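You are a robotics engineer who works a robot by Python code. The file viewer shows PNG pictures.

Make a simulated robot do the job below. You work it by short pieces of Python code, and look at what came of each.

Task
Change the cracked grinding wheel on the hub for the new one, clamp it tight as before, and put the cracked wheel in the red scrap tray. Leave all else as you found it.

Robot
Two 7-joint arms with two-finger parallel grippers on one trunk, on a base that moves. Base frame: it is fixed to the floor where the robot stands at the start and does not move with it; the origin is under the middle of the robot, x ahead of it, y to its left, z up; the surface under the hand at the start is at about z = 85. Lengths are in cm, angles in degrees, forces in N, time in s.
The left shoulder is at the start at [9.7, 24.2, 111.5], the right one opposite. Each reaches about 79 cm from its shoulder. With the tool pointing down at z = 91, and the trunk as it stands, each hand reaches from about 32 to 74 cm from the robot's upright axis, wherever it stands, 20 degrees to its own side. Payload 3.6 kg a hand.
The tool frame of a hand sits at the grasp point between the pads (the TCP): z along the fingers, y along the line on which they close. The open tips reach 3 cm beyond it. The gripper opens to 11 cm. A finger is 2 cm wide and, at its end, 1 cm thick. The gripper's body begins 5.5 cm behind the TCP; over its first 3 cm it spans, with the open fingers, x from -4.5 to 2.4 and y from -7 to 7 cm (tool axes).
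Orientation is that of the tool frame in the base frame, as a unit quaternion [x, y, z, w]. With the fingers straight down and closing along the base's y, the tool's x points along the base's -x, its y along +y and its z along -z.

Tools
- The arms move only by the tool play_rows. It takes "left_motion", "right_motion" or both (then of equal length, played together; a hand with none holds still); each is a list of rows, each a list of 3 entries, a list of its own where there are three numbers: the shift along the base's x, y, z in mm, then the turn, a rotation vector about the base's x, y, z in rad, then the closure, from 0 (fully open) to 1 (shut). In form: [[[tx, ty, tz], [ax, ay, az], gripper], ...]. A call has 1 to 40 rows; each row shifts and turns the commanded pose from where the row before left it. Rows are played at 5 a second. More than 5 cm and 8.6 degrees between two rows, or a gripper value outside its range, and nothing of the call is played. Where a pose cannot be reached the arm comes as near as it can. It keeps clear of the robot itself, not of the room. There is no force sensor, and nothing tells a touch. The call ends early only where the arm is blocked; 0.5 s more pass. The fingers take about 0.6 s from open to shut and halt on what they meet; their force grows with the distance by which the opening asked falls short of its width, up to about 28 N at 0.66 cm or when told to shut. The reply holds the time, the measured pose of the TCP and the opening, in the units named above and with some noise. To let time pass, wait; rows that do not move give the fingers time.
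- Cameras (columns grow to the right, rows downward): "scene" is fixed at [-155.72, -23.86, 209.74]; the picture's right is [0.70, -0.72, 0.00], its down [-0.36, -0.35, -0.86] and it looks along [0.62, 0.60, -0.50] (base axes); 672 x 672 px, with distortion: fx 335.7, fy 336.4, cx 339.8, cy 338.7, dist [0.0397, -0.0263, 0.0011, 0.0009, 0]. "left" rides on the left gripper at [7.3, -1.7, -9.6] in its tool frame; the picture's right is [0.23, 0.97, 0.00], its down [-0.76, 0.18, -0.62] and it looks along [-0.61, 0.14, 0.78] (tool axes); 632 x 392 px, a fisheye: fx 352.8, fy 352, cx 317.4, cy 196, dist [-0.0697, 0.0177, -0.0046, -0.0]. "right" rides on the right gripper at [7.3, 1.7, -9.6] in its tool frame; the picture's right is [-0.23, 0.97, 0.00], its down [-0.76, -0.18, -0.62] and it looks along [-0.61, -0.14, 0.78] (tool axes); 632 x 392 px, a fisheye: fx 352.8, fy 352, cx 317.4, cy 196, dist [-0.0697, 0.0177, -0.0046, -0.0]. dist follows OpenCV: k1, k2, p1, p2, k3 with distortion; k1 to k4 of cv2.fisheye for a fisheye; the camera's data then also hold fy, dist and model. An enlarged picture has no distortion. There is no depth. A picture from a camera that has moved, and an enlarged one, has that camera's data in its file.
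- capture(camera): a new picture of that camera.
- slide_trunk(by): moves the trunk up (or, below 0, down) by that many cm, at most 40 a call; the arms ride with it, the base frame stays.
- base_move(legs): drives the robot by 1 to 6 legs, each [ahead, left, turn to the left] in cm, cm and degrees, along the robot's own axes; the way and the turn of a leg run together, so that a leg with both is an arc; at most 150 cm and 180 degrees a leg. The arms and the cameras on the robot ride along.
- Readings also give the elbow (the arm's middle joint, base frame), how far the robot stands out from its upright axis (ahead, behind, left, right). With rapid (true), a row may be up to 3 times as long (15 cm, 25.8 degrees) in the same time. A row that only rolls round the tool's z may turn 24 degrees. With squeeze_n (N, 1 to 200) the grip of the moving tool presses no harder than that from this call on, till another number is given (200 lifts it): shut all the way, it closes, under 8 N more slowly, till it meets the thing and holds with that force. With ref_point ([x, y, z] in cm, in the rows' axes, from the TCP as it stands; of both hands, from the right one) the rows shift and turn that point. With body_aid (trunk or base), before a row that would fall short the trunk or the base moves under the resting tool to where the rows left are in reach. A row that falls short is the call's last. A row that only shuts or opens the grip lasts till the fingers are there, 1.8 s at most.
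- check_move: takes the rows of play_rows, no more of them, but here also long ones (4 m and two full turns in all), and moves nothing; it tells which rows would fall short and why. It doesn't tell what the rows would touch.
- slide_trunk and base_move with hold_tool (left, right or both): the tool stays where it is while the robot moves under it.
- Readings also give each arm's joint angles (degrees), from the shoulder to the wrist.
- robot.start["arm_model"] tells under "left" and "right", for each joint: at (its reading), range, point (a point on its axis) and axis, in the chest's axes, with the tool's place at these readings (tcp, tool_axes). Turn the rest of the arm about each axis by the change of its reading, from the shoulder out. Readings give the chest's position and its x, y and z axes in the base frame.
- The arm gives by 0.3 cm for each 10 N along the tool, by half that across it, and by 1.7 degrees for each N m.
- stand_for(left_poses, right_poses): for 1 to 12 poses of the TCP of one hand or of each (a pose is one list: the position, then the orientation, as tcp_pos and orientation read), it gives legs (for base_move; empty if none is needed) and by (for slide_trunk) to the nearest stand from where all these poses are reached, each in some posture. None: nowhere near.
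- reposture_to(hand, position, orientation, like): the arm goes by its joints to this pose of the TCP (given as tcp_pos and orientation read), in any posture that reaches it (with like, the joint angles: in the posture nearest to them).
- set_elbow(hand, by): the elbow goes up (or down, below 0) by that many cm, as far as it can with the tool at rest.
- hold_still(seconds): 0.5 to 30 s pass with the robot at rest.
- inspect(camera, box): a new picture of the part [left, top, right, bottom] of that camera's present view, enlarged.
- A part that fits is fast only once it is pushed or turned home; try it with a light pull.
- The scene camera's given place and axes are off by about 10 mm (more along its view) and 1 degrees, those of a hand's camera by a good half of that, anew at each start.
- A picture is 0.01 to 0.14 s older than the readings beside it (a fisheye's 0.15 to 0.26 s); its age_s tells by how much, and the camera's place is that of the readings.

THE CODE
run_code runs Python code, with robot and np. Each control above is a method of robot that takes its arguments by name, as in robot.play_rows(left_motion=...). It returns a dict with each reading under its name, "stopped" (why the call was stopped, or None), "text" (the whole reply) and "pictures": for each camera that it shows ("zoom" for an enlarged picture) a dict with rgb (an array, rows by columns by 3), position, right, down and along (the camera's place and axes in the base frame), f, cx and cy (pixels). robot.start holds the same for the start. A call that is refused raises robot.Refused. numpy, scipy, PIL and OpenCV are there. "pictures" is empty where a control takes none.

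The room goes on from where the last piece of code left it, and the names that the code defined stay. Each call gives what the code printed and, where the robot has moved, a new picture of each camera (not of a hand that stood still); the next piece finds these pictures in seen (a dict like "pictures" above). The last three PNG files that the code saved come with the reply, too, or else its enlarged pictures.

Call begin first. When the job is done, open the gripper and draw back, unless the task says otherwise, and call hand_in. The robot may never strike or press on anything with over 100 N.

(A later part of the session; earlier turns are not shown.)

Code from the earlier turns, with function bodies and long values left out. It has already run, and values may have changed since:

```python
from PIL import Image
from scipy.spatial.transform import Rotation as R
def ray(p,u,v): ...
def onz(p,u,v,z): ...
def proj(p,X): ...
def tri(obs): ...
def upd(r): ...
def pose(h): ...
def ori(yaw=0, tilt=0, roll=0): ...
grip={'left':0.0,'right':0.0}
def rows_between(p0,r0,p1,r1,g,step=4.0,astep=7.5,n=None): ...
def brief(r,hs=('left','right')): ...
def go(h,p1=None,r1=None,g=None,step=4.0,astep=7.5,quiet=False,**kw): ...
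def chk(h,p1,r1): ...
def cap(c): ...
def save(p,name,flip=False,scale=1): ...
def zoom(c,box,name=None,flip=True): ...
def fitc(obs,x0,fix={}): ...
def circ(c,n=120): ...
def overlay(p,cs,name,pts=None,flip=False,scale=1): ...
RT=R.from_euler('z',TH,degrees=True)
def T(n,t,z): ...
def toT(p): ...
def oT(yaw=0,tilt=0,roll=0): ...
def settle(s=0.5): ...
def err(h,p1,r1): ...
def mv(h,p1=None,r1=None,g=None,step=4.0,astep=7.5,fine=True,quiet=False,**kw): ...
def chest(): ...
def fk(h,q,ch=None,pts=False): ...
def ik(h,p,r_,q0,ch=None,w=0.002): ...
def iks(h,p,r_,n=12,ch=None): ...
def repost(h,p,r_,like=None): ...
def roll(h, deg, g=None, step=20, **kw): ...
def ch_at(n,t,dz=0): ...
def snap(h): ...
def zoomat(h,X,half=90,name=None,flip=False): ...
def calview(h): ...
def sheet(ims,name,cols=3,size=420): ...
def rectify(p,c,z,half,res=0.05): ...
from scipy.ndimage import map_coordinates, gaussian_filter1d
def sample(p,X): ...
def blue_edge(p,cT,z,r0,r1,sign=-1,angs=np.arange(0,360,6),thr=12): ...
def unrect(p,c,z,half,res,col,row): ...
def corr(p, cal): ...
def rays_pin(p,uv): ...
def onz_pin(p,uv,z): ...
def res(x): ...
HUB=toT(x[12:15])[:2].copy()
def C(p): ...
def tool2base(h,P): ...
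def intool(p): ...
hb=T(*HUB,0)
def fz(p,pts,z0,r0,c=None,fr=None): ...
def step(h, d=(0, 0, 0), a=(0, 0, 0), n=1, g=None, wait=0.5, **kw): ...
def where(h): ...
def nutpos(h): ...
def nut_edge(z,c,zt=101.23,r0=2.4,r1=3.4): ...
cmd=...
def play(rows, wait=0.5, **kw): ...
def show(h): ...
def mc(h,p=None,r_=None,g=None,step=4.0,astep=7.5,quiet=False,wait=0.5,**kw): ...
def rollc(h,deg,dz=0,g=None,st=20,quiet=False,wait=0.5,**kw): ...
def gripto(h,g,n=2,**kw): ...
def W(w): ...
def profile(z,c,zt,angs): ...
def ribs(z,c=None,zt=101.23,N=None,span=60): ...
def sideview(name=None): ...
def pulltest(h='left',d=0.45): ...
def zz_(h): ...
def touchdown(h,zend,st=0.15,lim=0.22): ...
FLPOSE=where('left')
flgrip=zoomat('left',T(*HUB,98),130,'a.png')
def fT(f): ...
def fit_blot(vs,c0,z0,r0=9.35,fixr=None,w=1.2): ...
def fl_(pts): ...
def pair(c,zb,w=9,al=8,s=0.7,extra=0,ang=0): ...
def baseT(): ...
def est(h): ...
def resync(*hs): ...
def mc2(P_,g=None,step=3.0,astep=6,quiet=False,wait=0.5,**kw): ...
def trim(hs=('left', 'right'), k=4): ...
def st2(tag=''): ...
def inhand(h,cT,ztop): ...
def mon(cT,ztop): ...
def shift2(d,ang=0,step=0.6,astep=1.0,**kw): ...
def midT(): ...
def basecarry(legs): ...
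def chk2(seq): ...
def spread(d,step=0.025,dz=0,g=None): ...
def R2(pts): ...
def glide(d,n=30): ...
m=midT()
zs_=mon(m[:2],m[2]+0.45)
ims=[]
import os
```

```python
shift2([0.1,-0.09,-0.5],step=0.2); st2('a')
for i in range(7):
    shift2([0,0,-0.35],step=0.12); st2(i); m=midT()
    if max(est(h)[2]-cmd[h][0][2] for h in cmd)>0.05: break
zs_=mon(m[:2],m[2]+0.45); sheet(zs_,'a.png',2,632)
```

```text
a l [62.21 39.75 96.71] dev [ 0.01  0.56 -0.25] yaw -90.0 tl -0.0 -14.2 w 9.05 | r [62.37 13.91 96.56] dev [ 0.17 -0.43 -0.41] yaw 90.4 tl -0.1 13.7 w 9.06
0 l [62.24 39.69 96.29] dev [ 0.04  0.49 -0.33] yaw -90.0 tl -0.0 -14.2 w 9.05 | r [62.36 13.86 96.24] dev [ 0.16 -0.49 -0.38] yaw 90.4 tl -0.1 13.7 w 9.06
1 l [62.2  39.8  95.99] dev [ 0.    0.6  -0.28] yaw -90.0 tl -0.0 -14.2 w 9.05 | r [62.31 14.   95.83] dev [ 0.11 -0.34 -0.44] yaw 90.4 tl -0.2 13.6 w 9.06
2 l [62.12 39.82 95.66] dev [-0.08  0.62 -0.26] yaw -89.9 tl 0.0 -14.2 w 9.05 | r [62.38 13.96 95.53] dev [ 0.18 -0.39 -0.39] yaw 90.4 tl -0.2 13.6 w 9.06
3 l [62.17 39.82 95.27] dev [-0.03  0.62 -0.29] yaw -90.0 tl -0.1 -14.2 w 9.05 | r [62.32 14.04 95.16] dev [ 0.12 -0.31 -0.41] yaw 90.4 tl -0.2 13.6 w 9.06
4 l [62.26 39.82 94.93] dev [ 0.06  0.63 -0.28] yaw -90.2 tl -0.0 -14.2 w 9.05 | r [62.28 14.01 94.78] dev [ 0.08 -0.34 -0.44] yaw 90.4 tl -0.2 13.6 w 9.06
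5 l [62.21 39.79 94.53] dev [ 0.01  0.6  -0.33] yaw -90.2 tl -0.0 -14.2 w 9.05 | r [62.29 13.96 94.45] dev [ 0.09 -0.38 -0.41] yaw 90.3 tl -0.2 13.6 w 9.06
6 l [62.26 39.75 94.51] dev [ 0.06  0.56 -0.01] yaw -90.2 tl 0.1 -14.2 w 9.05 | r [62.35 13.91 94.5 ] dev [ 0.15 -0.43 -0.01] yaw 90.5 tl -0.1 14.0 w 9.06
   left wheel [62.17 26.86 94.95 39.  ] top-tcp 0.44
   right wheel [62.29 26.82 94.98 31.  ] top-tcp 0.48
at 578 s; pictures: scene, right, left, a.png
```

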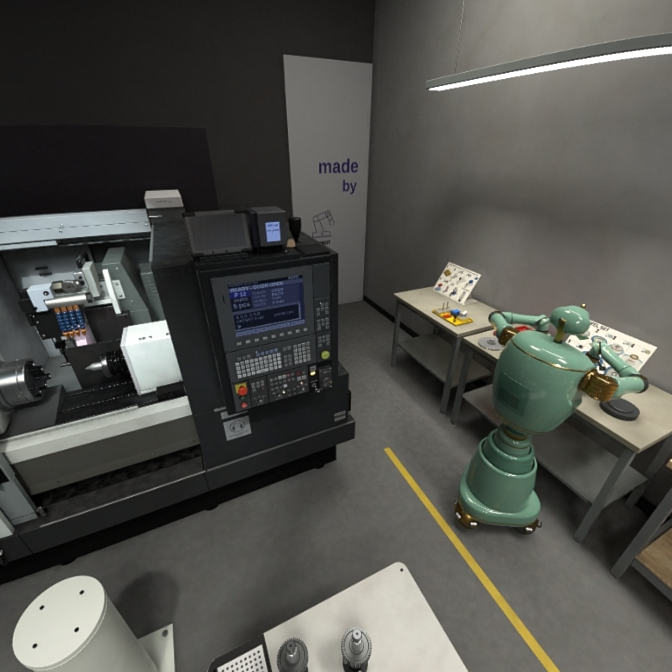

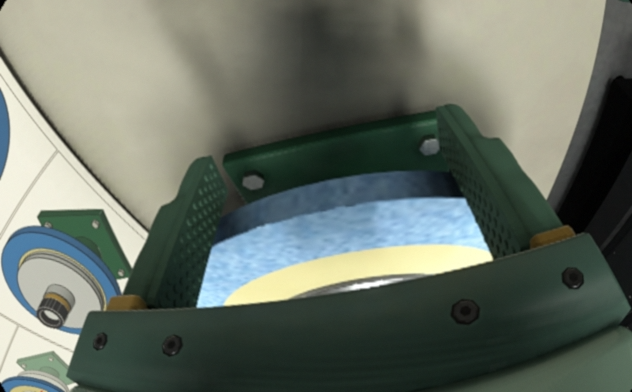

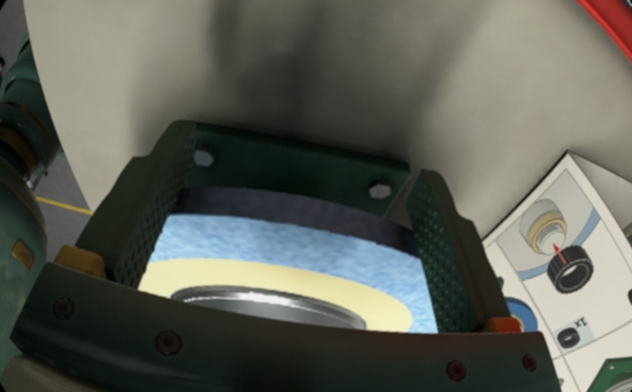

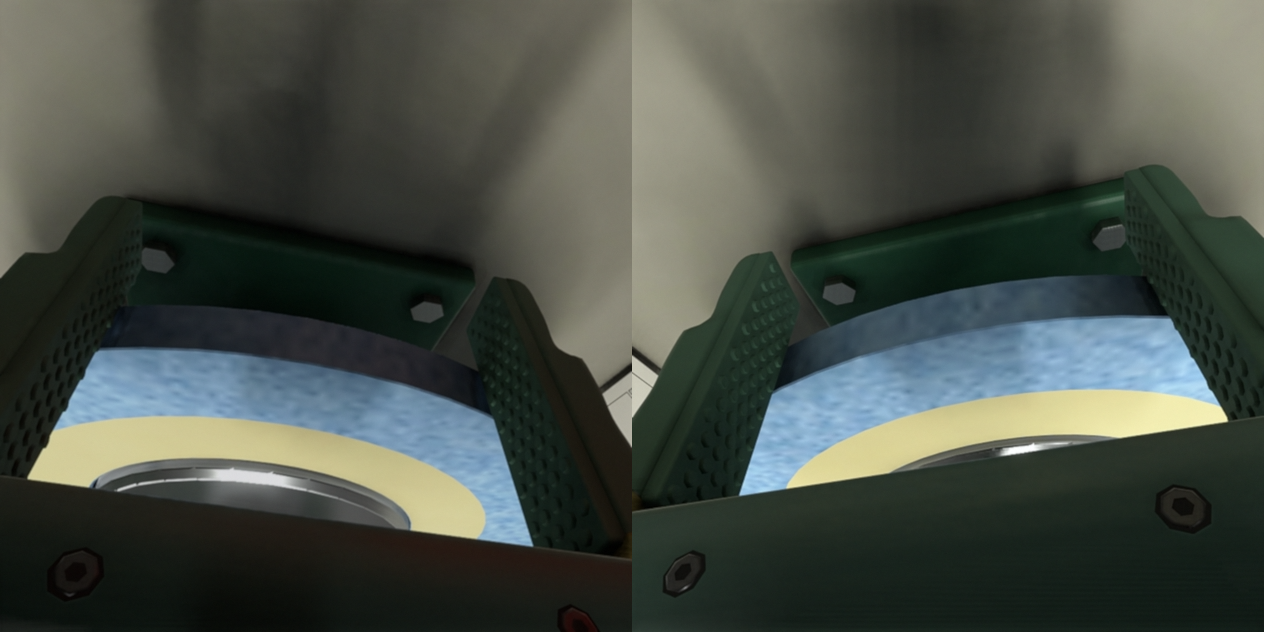

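```python
spread(0.6,step=0.06); st2('free')
spread(1.4,step=0.4); spread(0,step=2,dz=11); st2('up')
vl=zoomat('left',T(*HUB,94.9),150); vr=zoomat('right',T(*HUB,94.9),150)
print(fit_blot([vl],HUB,94.9,fixr=9.35)); print(fit_blot([vr],HUB,94.9,fixr=9.35)); print(fit_blot([vl,vr],HUB,94.9))
sheet([vl,vr],'a.png',2,632)
```

```text
free l [62.19 39.71 94.44] dev [-0.01 -0.09 -0.08] yaw -90.3 tl -0.0 -14.8 w 8.96 | r [62.3  13.73 94.45] dev [ 0.1  -0.01 -0.07] yaw 89.9 tl 0.1 14.6 w 9.02
up l [ 62.17  41.13 105.31] dev [-0.03 -0.07 -0.21] yaw -90.3 tl -0.0 -14.8 w 8.96 | r [ 62.23  12.24 105.2 ] dev [ 0.03 -0.1  -0.32] yaw 89.9 tl 0.1 14.6 w 9.02
[62.11 26.78 94.79  9.35  0.   44.  ]
[62.24 26.68 94.67  9.35  0.01 45.  ]
[62.17 26.64 94.7   9.37  0.04 88.  ]
at 585 s; pictures: scene, right, left, a.png
```

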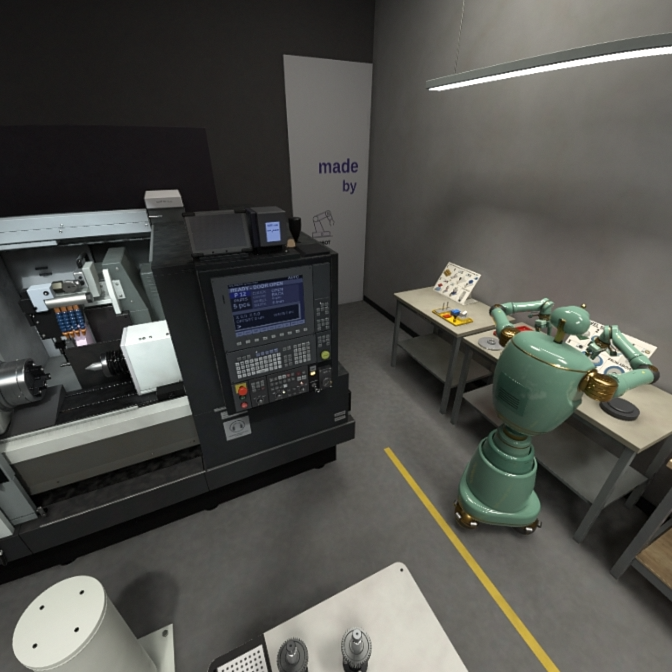

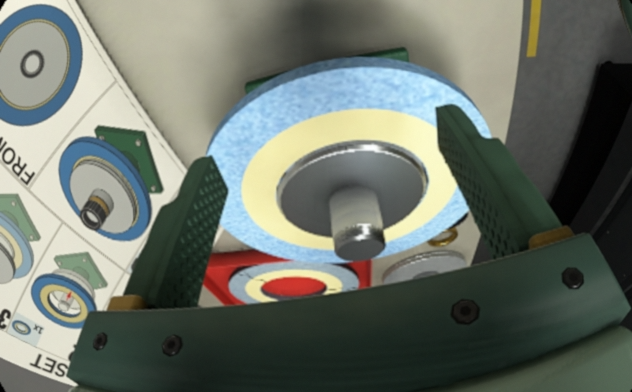

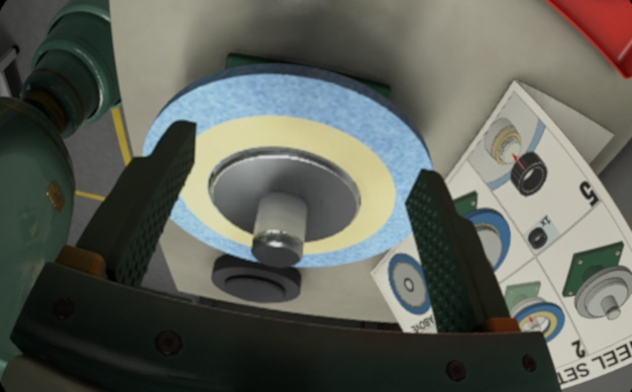

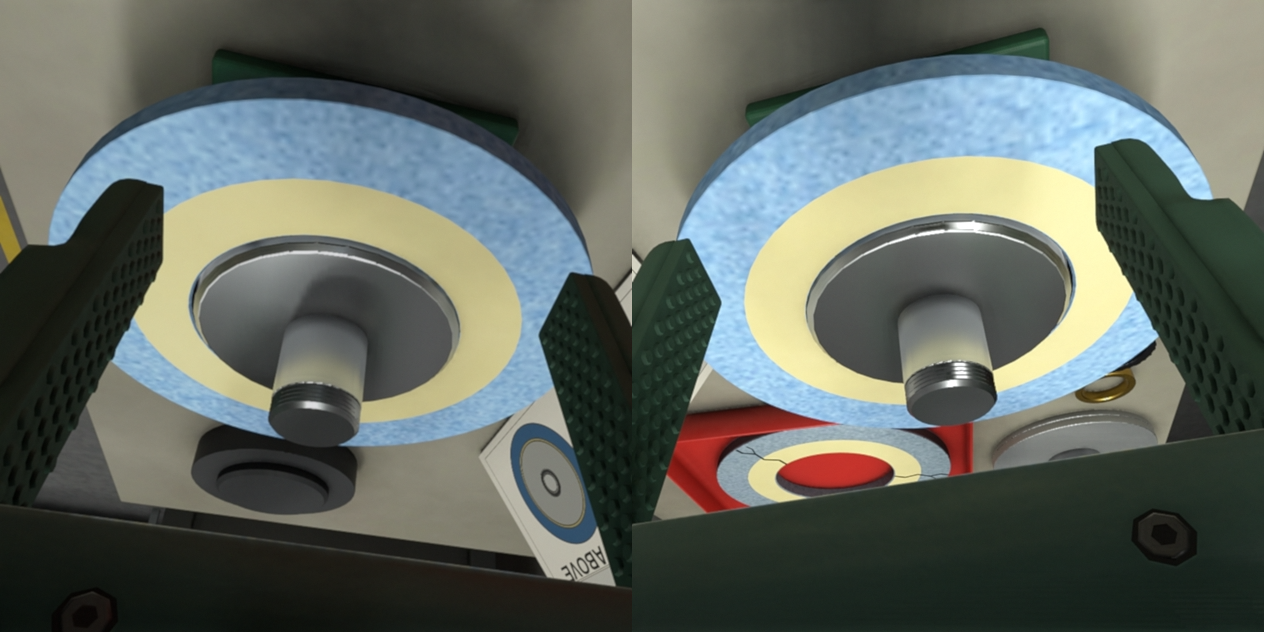

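```python
mc('right',T(62.45,3.9,103.9),oT(-270,25),g=0)
mc('left',T(58,55,107),oT(-90,0),g=W(8))
mc('left',T(52.9,69.4,104),oT(-90,0))
mc('left',T(52.9,69.4,94),oT(-90,0),step=2); trim(('left',)); mc('left',T(52.9,69.4,94),oT(-90,0))
fz_=zoomat('left',T(52.9,69.4,88.3),90)
fb=T(52.9,69.4,0)
overlay(C(fz_),[[*fb[:2],88.35,2.92],[*fb[:2],88.35,2.1],[*fb[:2],86.45,2.92]],'a.png')
```

```text
right [ 62.25   4.08 103.68  89.87   0.04  24.04  11.  ] cmd-meas [ 0.2  -0.18  0.22] [ 0.19 -0.02  0.12] j [86.7, 27.1, -66.7, 95.6, -121.9, 103.5, 123.7]
left [ 57.77  54.79 107.01 -89.98   0.25  -0.04   7.97] cmd-meas [ 0.23  0.21 -0.01] [ 0.04  0.25 -0.02] j [114.9, 74.3, -94.0, 93.9, -129.2, 125.7, 65.7]
left [ 52.74  69.57 103.95 -89.98   0.19  -0.13   7.97] cmd-meas [ 0.16 -0.17  0.05] [ 0.13  0.19 -0.02] j [112.9, 85.1, -94.9, 78.8, -133.0, 122.7, 41.2]
left [ 52.79  69.39  93.9  -89.98   0.19  -0.13   7.97] cmd-meas [0.11 0.01 0.1 ] [ 0.13  0.19 -0.02] j [99.0, 85.4, -98.3, 79.3, -118.3, 98.1, 53.9]
trim left [-0.04  0.09 -0.18] [-0.13 -0.19  0.02]
left [ 52.84  69.27  94.04 -90.07  -0.35   0.1    7.97] cmd-meas [ 0.06  0.13 -0.04] [-0.1  -0.35  0.07] j [99.7, 84.6, -99.8, 78.6, -118.2, 97.9, 54.0]
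at 597 s; pictures: scene, right, left, a.png
```

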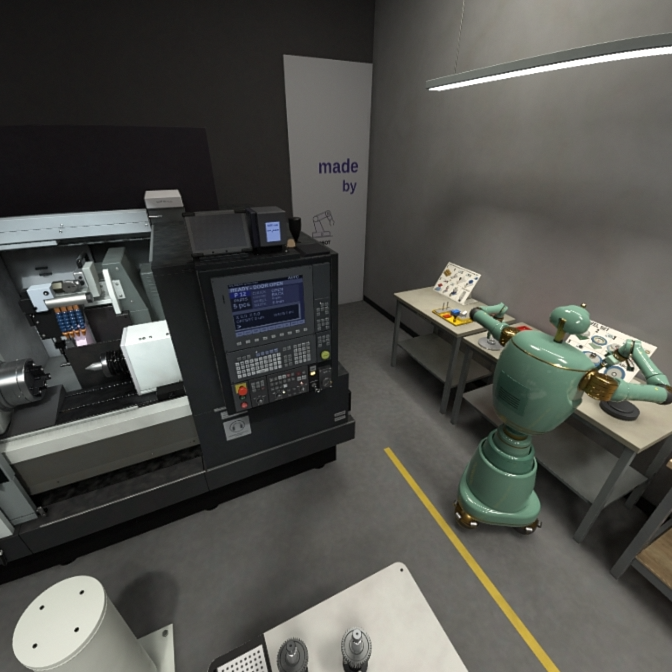

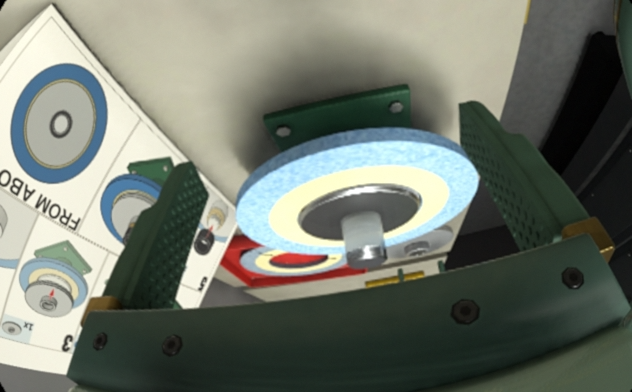

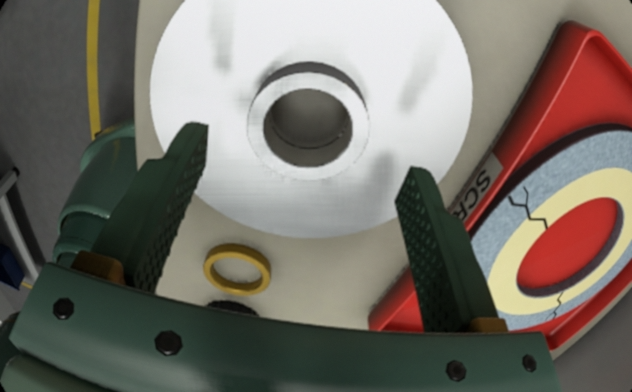

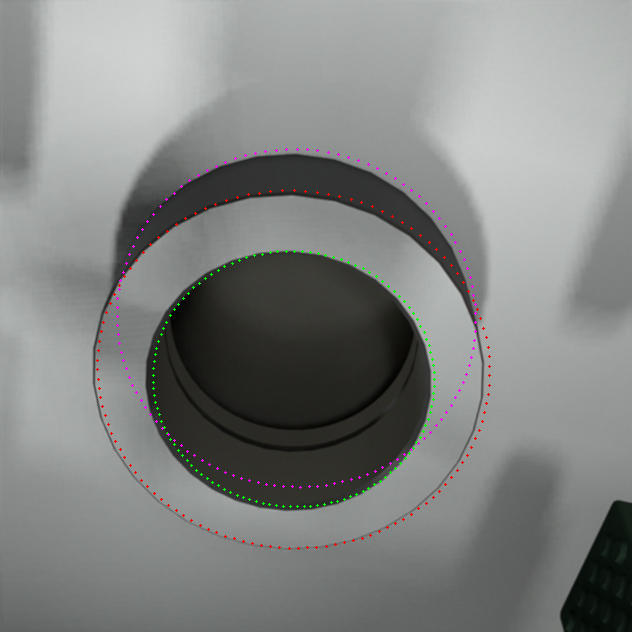

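```python
mc('left',T(52.85,69.4,89.5),oT(-90,0),step=1)
gripto('left',W(6.1),n=2)
gripto('left',1.0,n=3)
mc('left',T(52.85,69.4,92),step=0.5)
def local(z):
    return intool(z)
flh=zoomat('left',tool2base('left',[0,0,1.2]),100,'a.png')
mc('left',T(52.85,69.4,107.5),step=1.5)
mc('left',T(*HUB,107.5),step=2)
mc('left',T(*HUB,105.4),step=0.7)
u,v=proj(cap('right'),T(*HUB,99.5))[0]; SB=[u-50,v-50,u+50,v+50]
flh2=zoomat('left',tool2base('left',[0,0,1.2]),100,'b.png')
z=zoomat('right',T(*HUB,99),110,'c.png',True)
```

```text
left [ 52.9   69.24  89.47 -89.98  -0.35   0.1    7.97] cmd-meas [-0.05  0.16  0.03] [-0.1  -0.35 -0.02] j [93.3, 82.9, -101.2, 76.9, -112.7, 87.9, 57.9]
left [ 52.96  69.2   89.53 -89.98  -0.35   0.1    6.08] cmd-meas [-0.11  0.2  -0.03] [-0.1  -0.35 -0.02] j [93.3, 82.8, -101.1, 76.8, -112.8, 88.1, 57.8]
left [ 52.96  69.26  89.52 -90.14  -0.28   0.2    5.78] cmd-meas [-0.11  0.14 -0.02] [-0.2  -0.28  0.14] j [93.2, 82.9, -101.1, 76.8, -112.6, 87.8, 57.8]
left [ 52.82  69.29  91.93 -90.14  -0.41   0.01   5.78] cmd-meas [0.03 0.11 0.07] [-0.01 -0.41  0.14] j [96.0, 84.2, -99.3, 78.3, -116.0, 93.8, 55.8]
left [ 52.74  69.33 107.48 -90.14  -0.41   0.01   5.78] cmd-meas [0.11 0.07 0.02] [-0.01 -0.41  0.14] j [112.7, 83.5, -89.0, 77.4, -140.9, 133.1, 34.6]
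left [ 62.19  26.59 107.71 -90.14  -0.41   0.01   5.78] cmd-meas [ 0.1   0.21 -0.21] [-0.01 -0.41  0.14] j [101.8, 37.3, -77.8, 96.4, -133.2, 130.8, 102.4]
left [ 62.08  26.69 105.35 -90.14  -0.41   0.01   5.78] cmd-meas [0.21 0.1  0.05] [-0.01 -0.41  0.14] j [98.7, 37.8, -77.8, 97.3, -134.1, 128.2, 103.9]
at 615 s; pictures: scene, left, a.png, b.png, c.png
```

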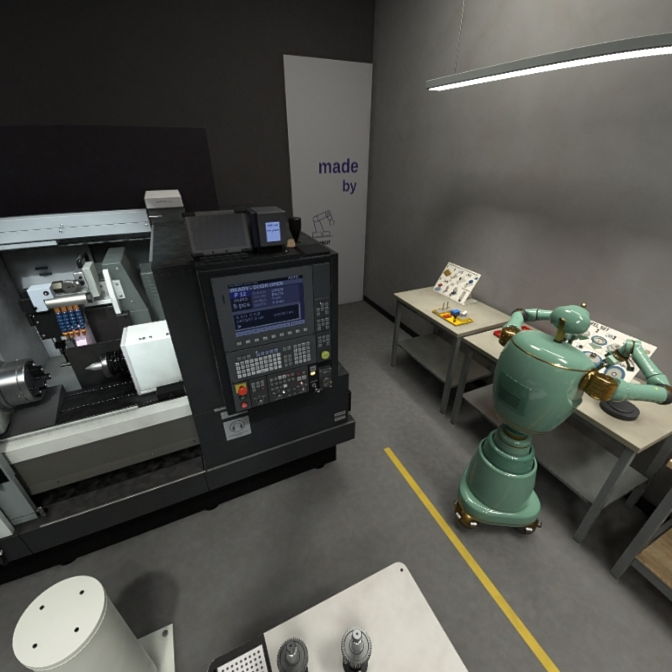

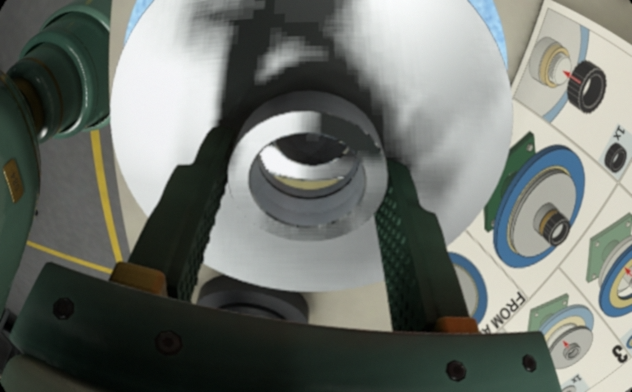

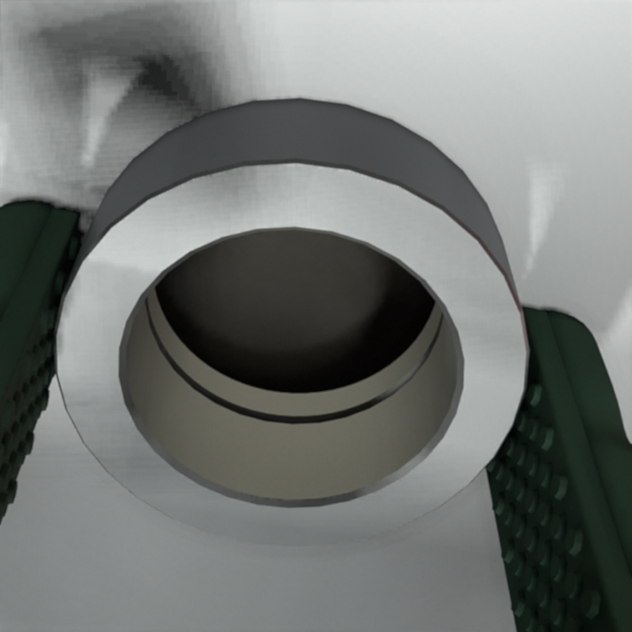

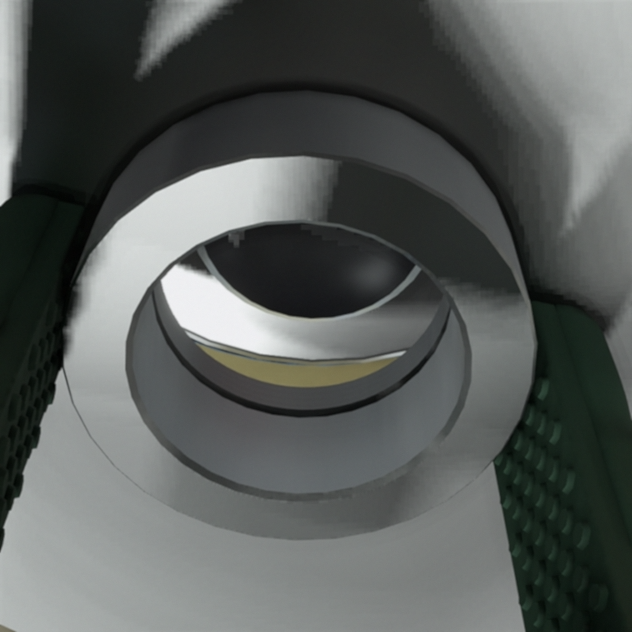

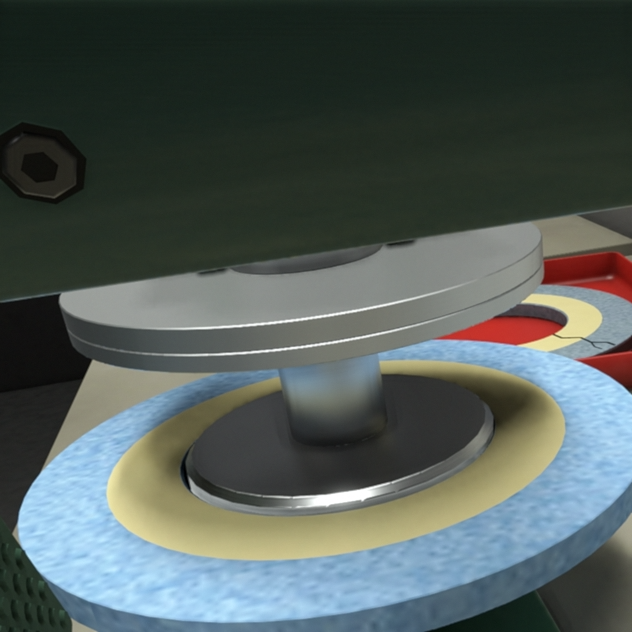

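```python
q=C(flh2)
print(toT(q['position']),toT(flh2['tcp']))
print('boss outer',fT(fitc([(q,[(63,360),(80,280),(130,215),(200,173),(300,155),(400,180),(480,240),(528,310),(534,380),(495,460),(400,525),(300,540),(200,520),(110,460)])],[*hb[:2],104.2,2.92],{'r':2.92})))
print('bore',fT(fitc([(q,[(125,360),(145,293),(200,243),(300,221),(400,250),(460,315),(471,370),(445,440),(380,488),(305,502),(220,485),(150,430)])],[*hb[:2],104.2,2.14],{'z':104.2})))
print('spindle',fT(fitc([(q,[(204,247),(225,282),(265,308),(315,318),(365,308),(400,285),(414,265)])],[*hb[:2],100,1.83],{'z':100.0})))
print('spindle',fT(fitc([(q,[(204,247),(225,282),(265,308),(315,318),(365,308),(400,285),(414,265)])],[*hb[:2],100,1.83],{'z':100.0,'r':1.83})))
q=intool(flgrip)
print('ref at removal (tool frame): boss',fitc([(q,[(131,360),(150,295),(210,240),(300,221),(390,250),(450,310),(467,370),(450,425),(160,432)])],[0,0,1.15,2.92],{'r':2.92}))
q=intool(flh2)
print('now (tool frame): boss',fitc([(q,[(63,360),(80,280),(130,215),(200,173),(300,155),(400,180),(480,240),(528,310),(534,380),(495,460),(400,525),(300,540),(200,520),(110,460)])],[0,0,1.15,2.92],{'r':2.92}))
print(FLPOSE)
```

```text
[ 60.9   34.15 114.47] [ 62.08  26.69 105.35]
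boss outer [ 62.21  26.7  104.14   2.92   0.03]
bore [ 62.19  26.75 104.2    2.15   0.01]
spindle [ 62.3   26.73 100.     1.82   0.01]
spindle [ 62.3   26.74 100.     1.83   0.01]
ref at removal (tool frame): boss (array([-0.16, -0.04,  1.2 ,  2.92]), np.float64(0.036))
now (tool frame): boss (array([0.01, 0.15, 1.2 , 2.92]), np.float64(0.029))
[ 62.39  26.78  99.26 -90.3    0.06  -0.32   5.77]
at 615 s; pictures: none, as the robot has not moved
```

```python
cmd['left'][0]=cmd['left'][0]-T(0.1,0.02,0)
cmd['left'][1]=R.from_rotvec(RT.apply([0,np.radians(0.35),0]))*cmd['left'][1]
mc('left',T(*HUB,104.4),oT(-90,0),step=0.3)
base=zz_('left')-cmd['left'][0][2]
for zt in (104.0,103.6,103.2,102.5,101.7,101,100.4,100.0,99.7,99.45,99.25,99.05,98.9):
    mc('left',T(*HUB,zt),step=0.2,quiet=True); d=zz_('left')-zt-base; print(zt,where('left'),round(d,2))
    if d>0.3: break
z=zoomat('right',T(*HUB,96),110,'a.png',True)
```

```text
left [ 62.28  26.67 104.33 -89.98   0.13   0.19   5.78] cmd-meas [0.01 0.12 0.07] [-0.19  0.13 -0.02] j [97.3, 38.0, -77.7, 98.0, -134.9, 126.8, 104.9]
104.0 [ 62.28  26.86 104.05 -90.07   0.13   0.19   5.78] 0.07
103.6 [ 62.34  26.72 103.7  -89.98   0.13   0.19   5.78] 0.11
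103.2 [ 62.36  26.69 103.18 -90.14   0.32   0.06   5.78] 0.12
102.5 [ 62.26  26.66 102.6  -90.14   0.41  -0.01   5.78] 0.27
101.7 [ 62.31  26.77 101.62 -89.98   0.16   0.03   5.78] 0.07
101 [ 62.33  26.65 101.09 -89.98   0.16   0.03   5.78] 0.25
100.4 [ 62.23  26.72 100.4  -90.07   0.16   0.03   5.78] 0.18
100.0 [ 62.24  26.65 100.02 -90.07   0.32   0.06   5.78] 0.16
99.7 [ 62.37  26.65  99.66 -90.07   0.32   0.06   5.78] 0.17
99.45 [ 62.22  26.77  99.52 -90.07   0.25  -0.04   5.78] 0.23
99.25 [ 62.28  26.65  99.26 -90.07   0.16   0.03   5.78] 0.17
99.05 [ 62.3   26.76  99.13 -89.98   0.     0.     5.78] 0.3
98.9 [ 62.3   26.76  99.13 -89.98   0.     0.     5.78] 0.38
at 634 s; pictures: scene, left, a.png
```

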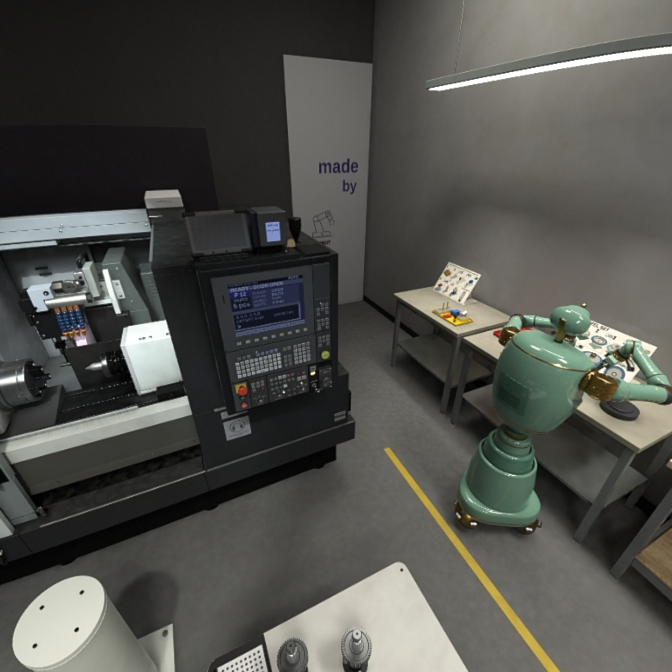

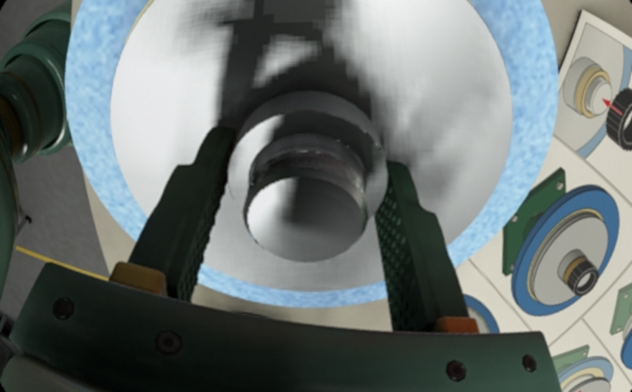

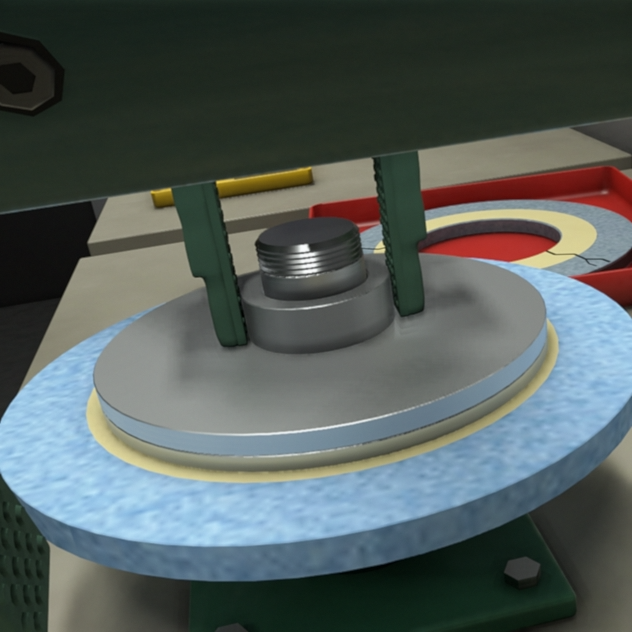

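```python
mc('left',T(*HUB,99.2),quiet=True)
gripto('left',W(7.5))
mc('left',T(*HUB,105),step=1.5)
s1=sideview('b.png')
mc('left',T(50.15,55.05,105))
mc('left',T(50.15,55.05,92),step=2.5)
rz=zoomat('left',T(50.15,55.05,86),80)
def bright_edge(p,cT,z,r0,r1,fn,sign,angs=np.arange(0,360,8)):
    out=[]; rr=np.arange(r0,r1,0.01)
    for a in np.radians(angs):
        X=RT.apply(np.stack([cT[0]+rr*np.cos(a),cT[1]+rr*np.sin(a),np.full(len(rr),z)],1))
        c,ok,q=sample(p,X)
        if not ok.all(): continue
        d=np.gradient(gaussian_filter1d(fn(c),2))*sign; out.append(q[np.argmax(d)])
    return np.array(out)
rb=T(50.15,55.05,0)
overlay(C(rz),[[*rb[:2],86.05,2.68],[*rb[:2],86.05,2.12],[*rb[:2],85.05,2.68]],'a.png')
```

```text
left [ 62.3   26.79  99.17 -90.14  -0.03   0.16   7.47] cmd-meas [-0.01  0.01  0.03] [-0.16 -0.03  0.14] j [90.5, 38.5, -78.0, 98.6, -136.9, 121.0, 107.5]
left [ 62.23  26.97 104.93 -90.14  -0.03   0.16   7.47] cmd-meas [ 0.06 -0.17  0.07] [-0.16 -0.03  0.14] j [98.4, 38.3, -78.1, 97.5, -134.1, 127.3, 104.0]
left [ 50.21  55.24 104.94 -90.14   0.22   0.12   7.47] cmd-meas [-0.06 -0.19  0.06] [-0.12  0.22  0.14] j [97.9, 88.1, -77.5, 110.9, -130.4, 125.6, 68.9]
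left [ 50.13  55.13  91.85 -90.14   0.22   0.12   7.47] cmd-meas [ 0.02 -0.08  0.15] [-0.12  0.22  0.14] j [82.4, 87.9, -86.1, 111.1, -123.6, 93.9, 85.5]
at 644 s; pictures: scene, left, b.png, a.png
```

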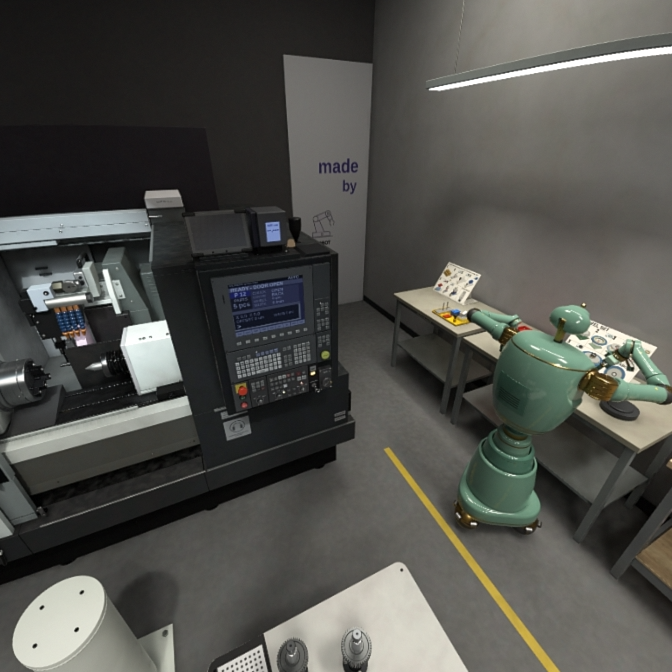

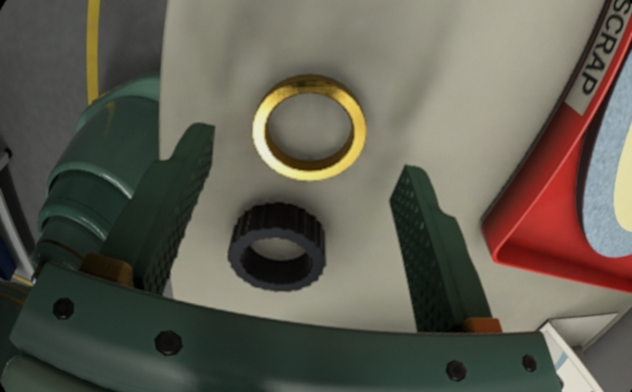

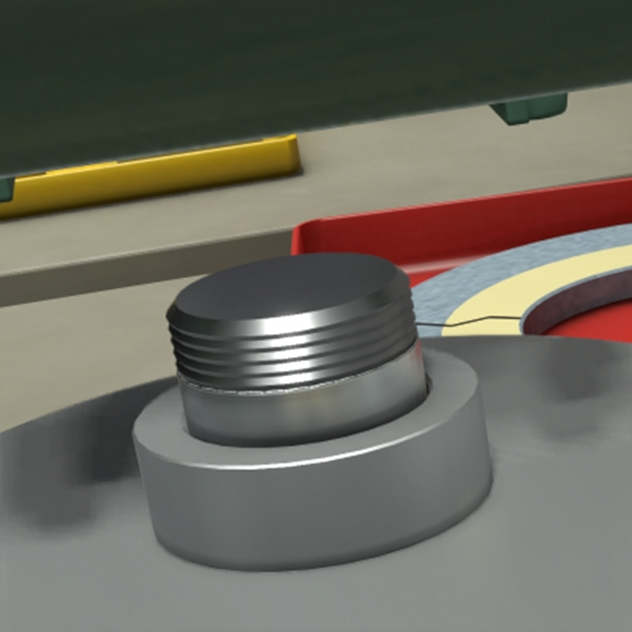

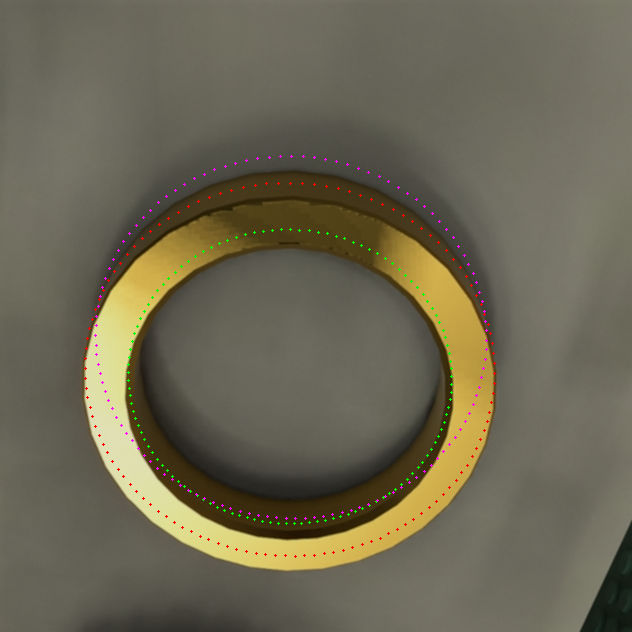

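```python
cmd['left'][0]=cmd['left'][0]+T(0,0.08,-0.1)
mc('left',T(50.15,54.87,88.3),step=1)
gripto('left',W(5.7),n=2)
gripto('left',1.0,n=3)
RZ=zz_('left'); print(RZ)
mc('left',T(50.15,54.87,91),step=0.7)
mc('left',T(50.15,54.87,105),step=2.5)
mc('left',T(*HUB,105),step=2.5)
mc('left',T(*HUB,103.9),step=0.6)
rh=zoomat('left',tool2base('left',[0,0,2.5]),100,'a.png')
s1=sideview('b.png')
```

```text
left [ 50.11  54.84  88.45 -90.14   0.22   0.12   7.47] cmd-meas [ 0.04  0.03 -0.15] [-0.12  0.22  0.14] j [78.5, 86.3, -88.0, 109.8, -123.4, 87.0, 89.2]
left [ 50.16  54.85  88.4  -90.14   0.22   0.12   5.68] cmd-meas [-0.01  0.02 -0.1 ] [-0.12  0.22  0.14] j [78.5, 86.2, -88.1, 109.6, -123.3, 87.0, 89.2]
left [ 50.14  54.84  88.42 -90.14   0.22   0.12   5.3 ] cmd-meas [ 0.01  0.03 -0.12] [-0.12  0.22  0.14] j [78.4, 86.2, -88.0, 109.6, -123.3, 87.0, 89.2]
88.43842477537622
left [ 49.99  54.9   91.21 -90.14   0.13   0.19   5.3 ] cmd-meas [ 0.16 -0.03 -0.21] [-0.19  0.13  0.14] j [80.6, 87.6, -85.5, 111.2, -123.6, 92.6, 86.6]
left [ 50.01  54.75 104.93 -90.14   0.13   0.19   5.33] cmd-meas [0.14 0.12 0.07] [-0.19  0.13  0.14] j [91.8, 87.8, -71.1, 112.0, -130.6, 126.2, 69.8]
left [ 62.44  26.82 104.85 -90.14   0.13   0.19   5.33] cmd-meas [-0.15 -0.03  0.15] [-0.19  0.13  0.14] j [94.6, 37.2, -72.8, 97.2, -140.7, 132.8, 100.3]
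left [ 62.48  26.68 103.93 -90.14   0.13   0.19   5.33] cmd-meas [-0.19  0.12 -0.03] [-0.19  0.13  0.14] j [93.1, 37.2, -72.8, 97.5, -141.1, 131.6, 101.0]
at 657 s; pictures: scene, left, a.png, b.png
```

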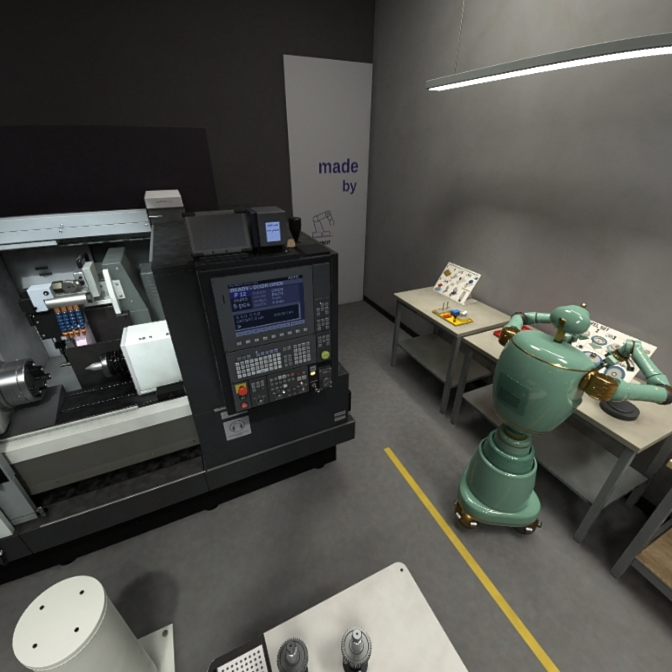

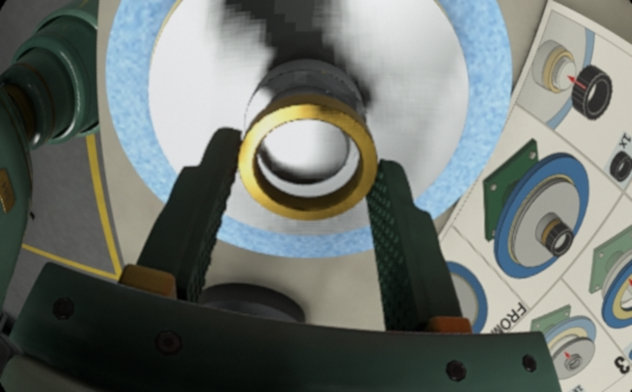

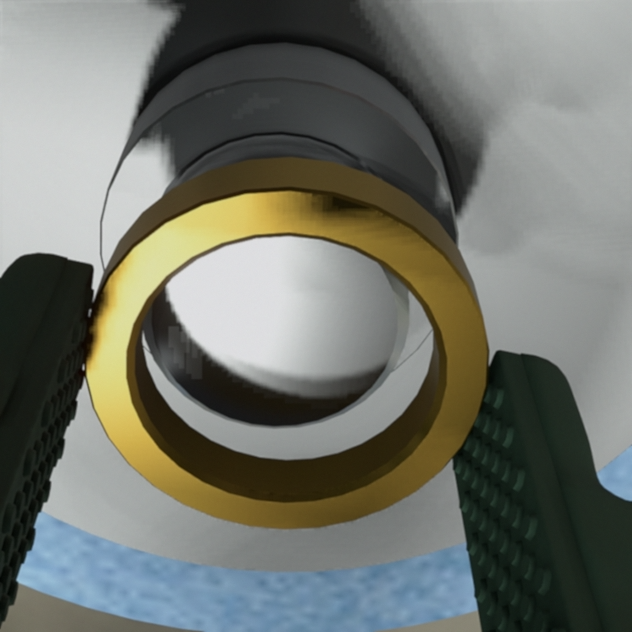

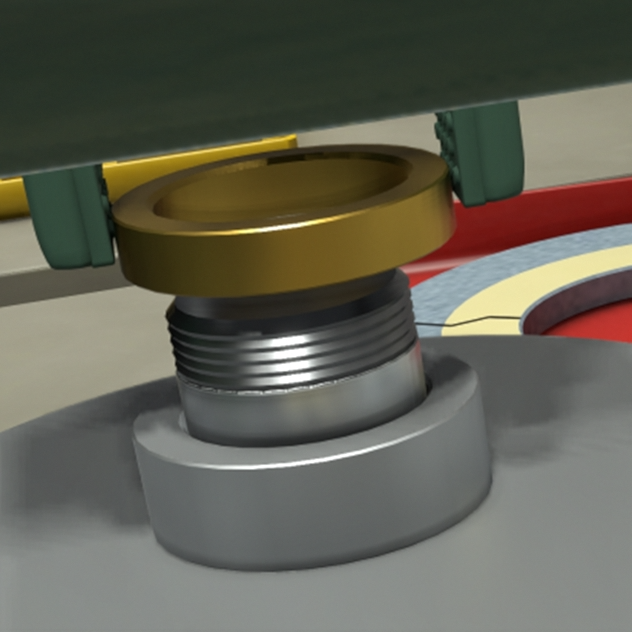

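```python
q=C(rh)
ro=[(86,365),(100,300),(150,235),(220,198),(285,190),(360,205),(430,250),(478,320),(488,380),(460,450),(390,508),(290,528),(200,510),(125,455)]
ri=[(127,365),(145,305),(200,255),(283,234),(360,252),(425,305),(447,375),(425,440),(365,487),(290,501),(210,483),(150,435)]
print('ring outer',fT(fitc([(q,ro)],[*hb[:2],101.5,2.68],{'r':2.68})))
for zt in (101.45,101.55):
    print('ring outer',fT(fitc([(q,ro)],[*hb[:2],101.5,2.68],{'z':zt})),'inner',fT(fitc([(q,ri)],[*hb[:2],101.5,2.68],{'z':zt})))
print('spindle',fT(fitc([(q,[(152,310),(160,352),(195,398),(270,424),(340,408),(385,362),(397,310),(388,272)])],[*hb[:2],100,1.83],{'z':100.0})))
print('boss',fT(fitc([(q,[(100,240),(115,175),(180,105),(275,78),(370,105),(430,175),(452,230),(396,370),(150,352)])],[*hb[:2],98.1,2.92],{'z':98.1})))
```

```text
ring outer [ 62.43  26.8  101.74   2.68   0.03]
ring outer [ 62.46  26.61 101.45   2.75   0.03] inner [ 62.46  26.61 101.45   2.19   0.01]
ring outer [ 62.45  26.68 101.55   2.72   0.03] inner [ 62.45  26.67 101.55   2.18   0.01]
spindle [ 62.23  26.62 100.     1.84   0.02]
boss [62.2  26.69 98.1   2.89  0.04]
at 657 s; pictures: none, as the robot has not moved
```

```python
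cmd['left'][0]=cmd['left'][0]+T(0.2,0.03,0)
mc('left',T(*HUB,103.65),step=0.2)
base=zz_('left')-cmd['left'][0][2]
for zt in (103.3,103.0,102.6,102.2,101.8,101.55,101.4,101.25,101.1):
    mc('left',T(*HUB,zt),step=0.15,quiet=True); d=zz_('left')-zt-base; print(zt,where('left'),round(d,2))
    if d>0.2: break
s1=sideview('b.png')
```

```text
left [ 62.3   26.81 103.72 -90.14   0.13   0.19   5.33] cmd-meas [-0.01 -0.01 -0.07] [-0.19  0.13  0.14] j [92.7, 37.5, -72.6, 98.3, -141.2, 131.5, 101.6]
103.3 [ 62.26  26.61 103.32 -90.14   0.13   0.19   5.33] -0.0
103.0 [ 62.27  26.6  102.98 -90.14   0.13   0.19   5.33] -0.05
102.6 [ 62.11  26.71 102.59 -90.14   0.13   0.19   5.33] -0.05
102.2 [ 62.15  26.65 102.25 -90.14   0.13   0.19   5.33] -0.03
101.8 [ 62.21  26.64 101.97 -90.14   0.32   0.06   5.33] 0.04
101.55 [ 62.31  26.75 101.68 -90.14   0.22   0.12   5.33] 0.04
101.4 [ 62.23  26.66 101.42 -90.14   0.13   0.19   5.33] -0.04
101.25 [ 62.3   26.65 101.38 -90.14   0.22   0.12   5.33] 0.04
101.1 [ 62.29  26.64 101.35 -90.14   0.29   0.22   5.33] 0.2
at 670 s; pictures: scene, left, b.png
```

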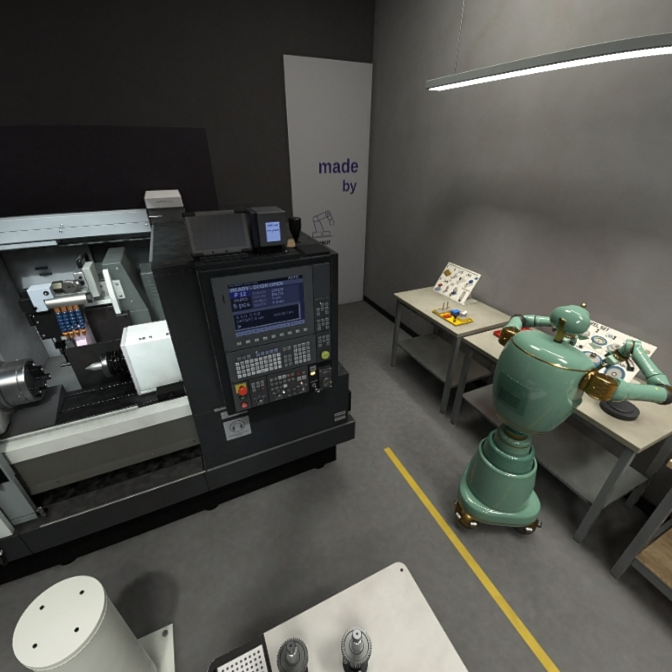

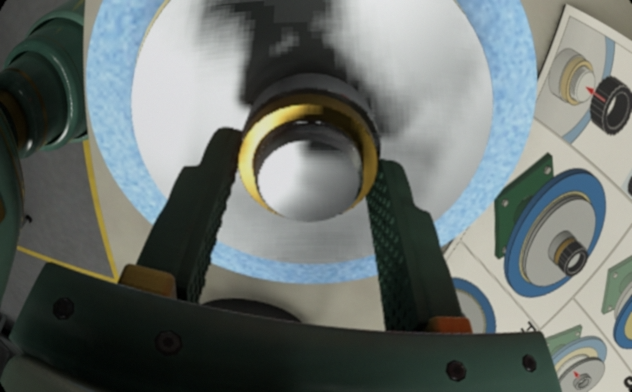

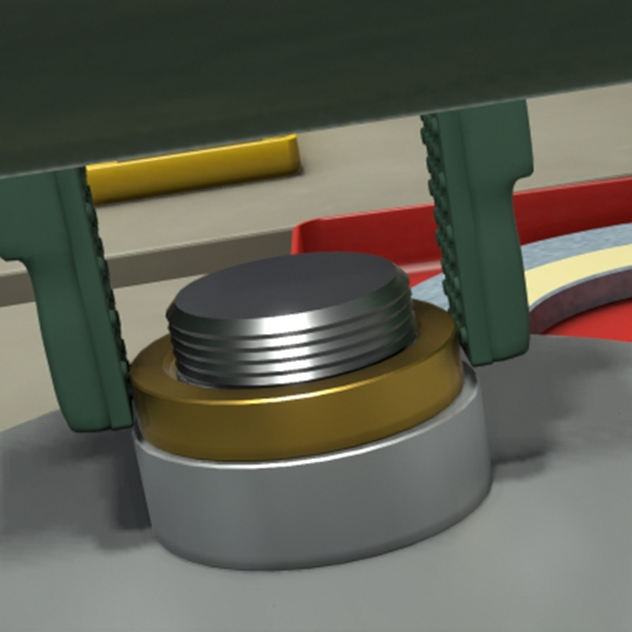

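```python
mc('left',T(*HUB,101.35),quiet=True)
gripto('left',W(7.5))
mc('left',T(*HUB,105.5),step=1.5)
s1=sideview('b.png')
mc('left',T(50.05,47.05,105.5))
mc('left',T(50.05,47.05,92.5),step=2.5)
nz=zoomat('left',T(50.05,47.05,87.2),85)
k=nut_edge(nz,np.array([50.05,47.05]),zt=87.25); print(k)
nb_=T(k[0],k[1],0)
overlay(C(nz),[[*nb_[:2],87.25,2.9],[*nb_[:2],87.25,2.12],[*nb_[:2],85.05,2.9]],'a.png')
```

```text
left [ 62.12  26.67 101.34 -90.14   0.22   0.12   7.53] cmd-meas [0.17 0.13 0.01] [-0.12  0.22  0.14] j [89.5, 37.8, -72.5, 99.1, -142.1, 128.8, 103.2]
left [ 62.29  26.62 105.63 -90.14   0.22   0.12   7.53] cmd-meas [ 0.01  0.17 -0.13] [-0.12  0.22  0.14] j [95.5, 37.1, -73.0, 97.7, -140.1, 133.1, 100.8]
left [ 49.93  46.74 105.54 -90.14   0.22   0.12   7.53] cmd-meas [ 0.12  0.31 -0.04] [-0.12  0.22  0.14] j [90.6, 81.0, -67.7, 121.6, -130.1, 128.9, 84.6]
left [ 50.    46.96  92.44 -90.14   0.22   0.12   7.53] cmd-meas [0.05 0.09 0.06] [-0.12  0.22  0.14] j [71.9, 81.6, -73.5, 121.6, -129.8, 100.2, 98.9]
[50.09 46.94  2.92]
at 677 s; pictures: scene, left, b.png, a.png
```

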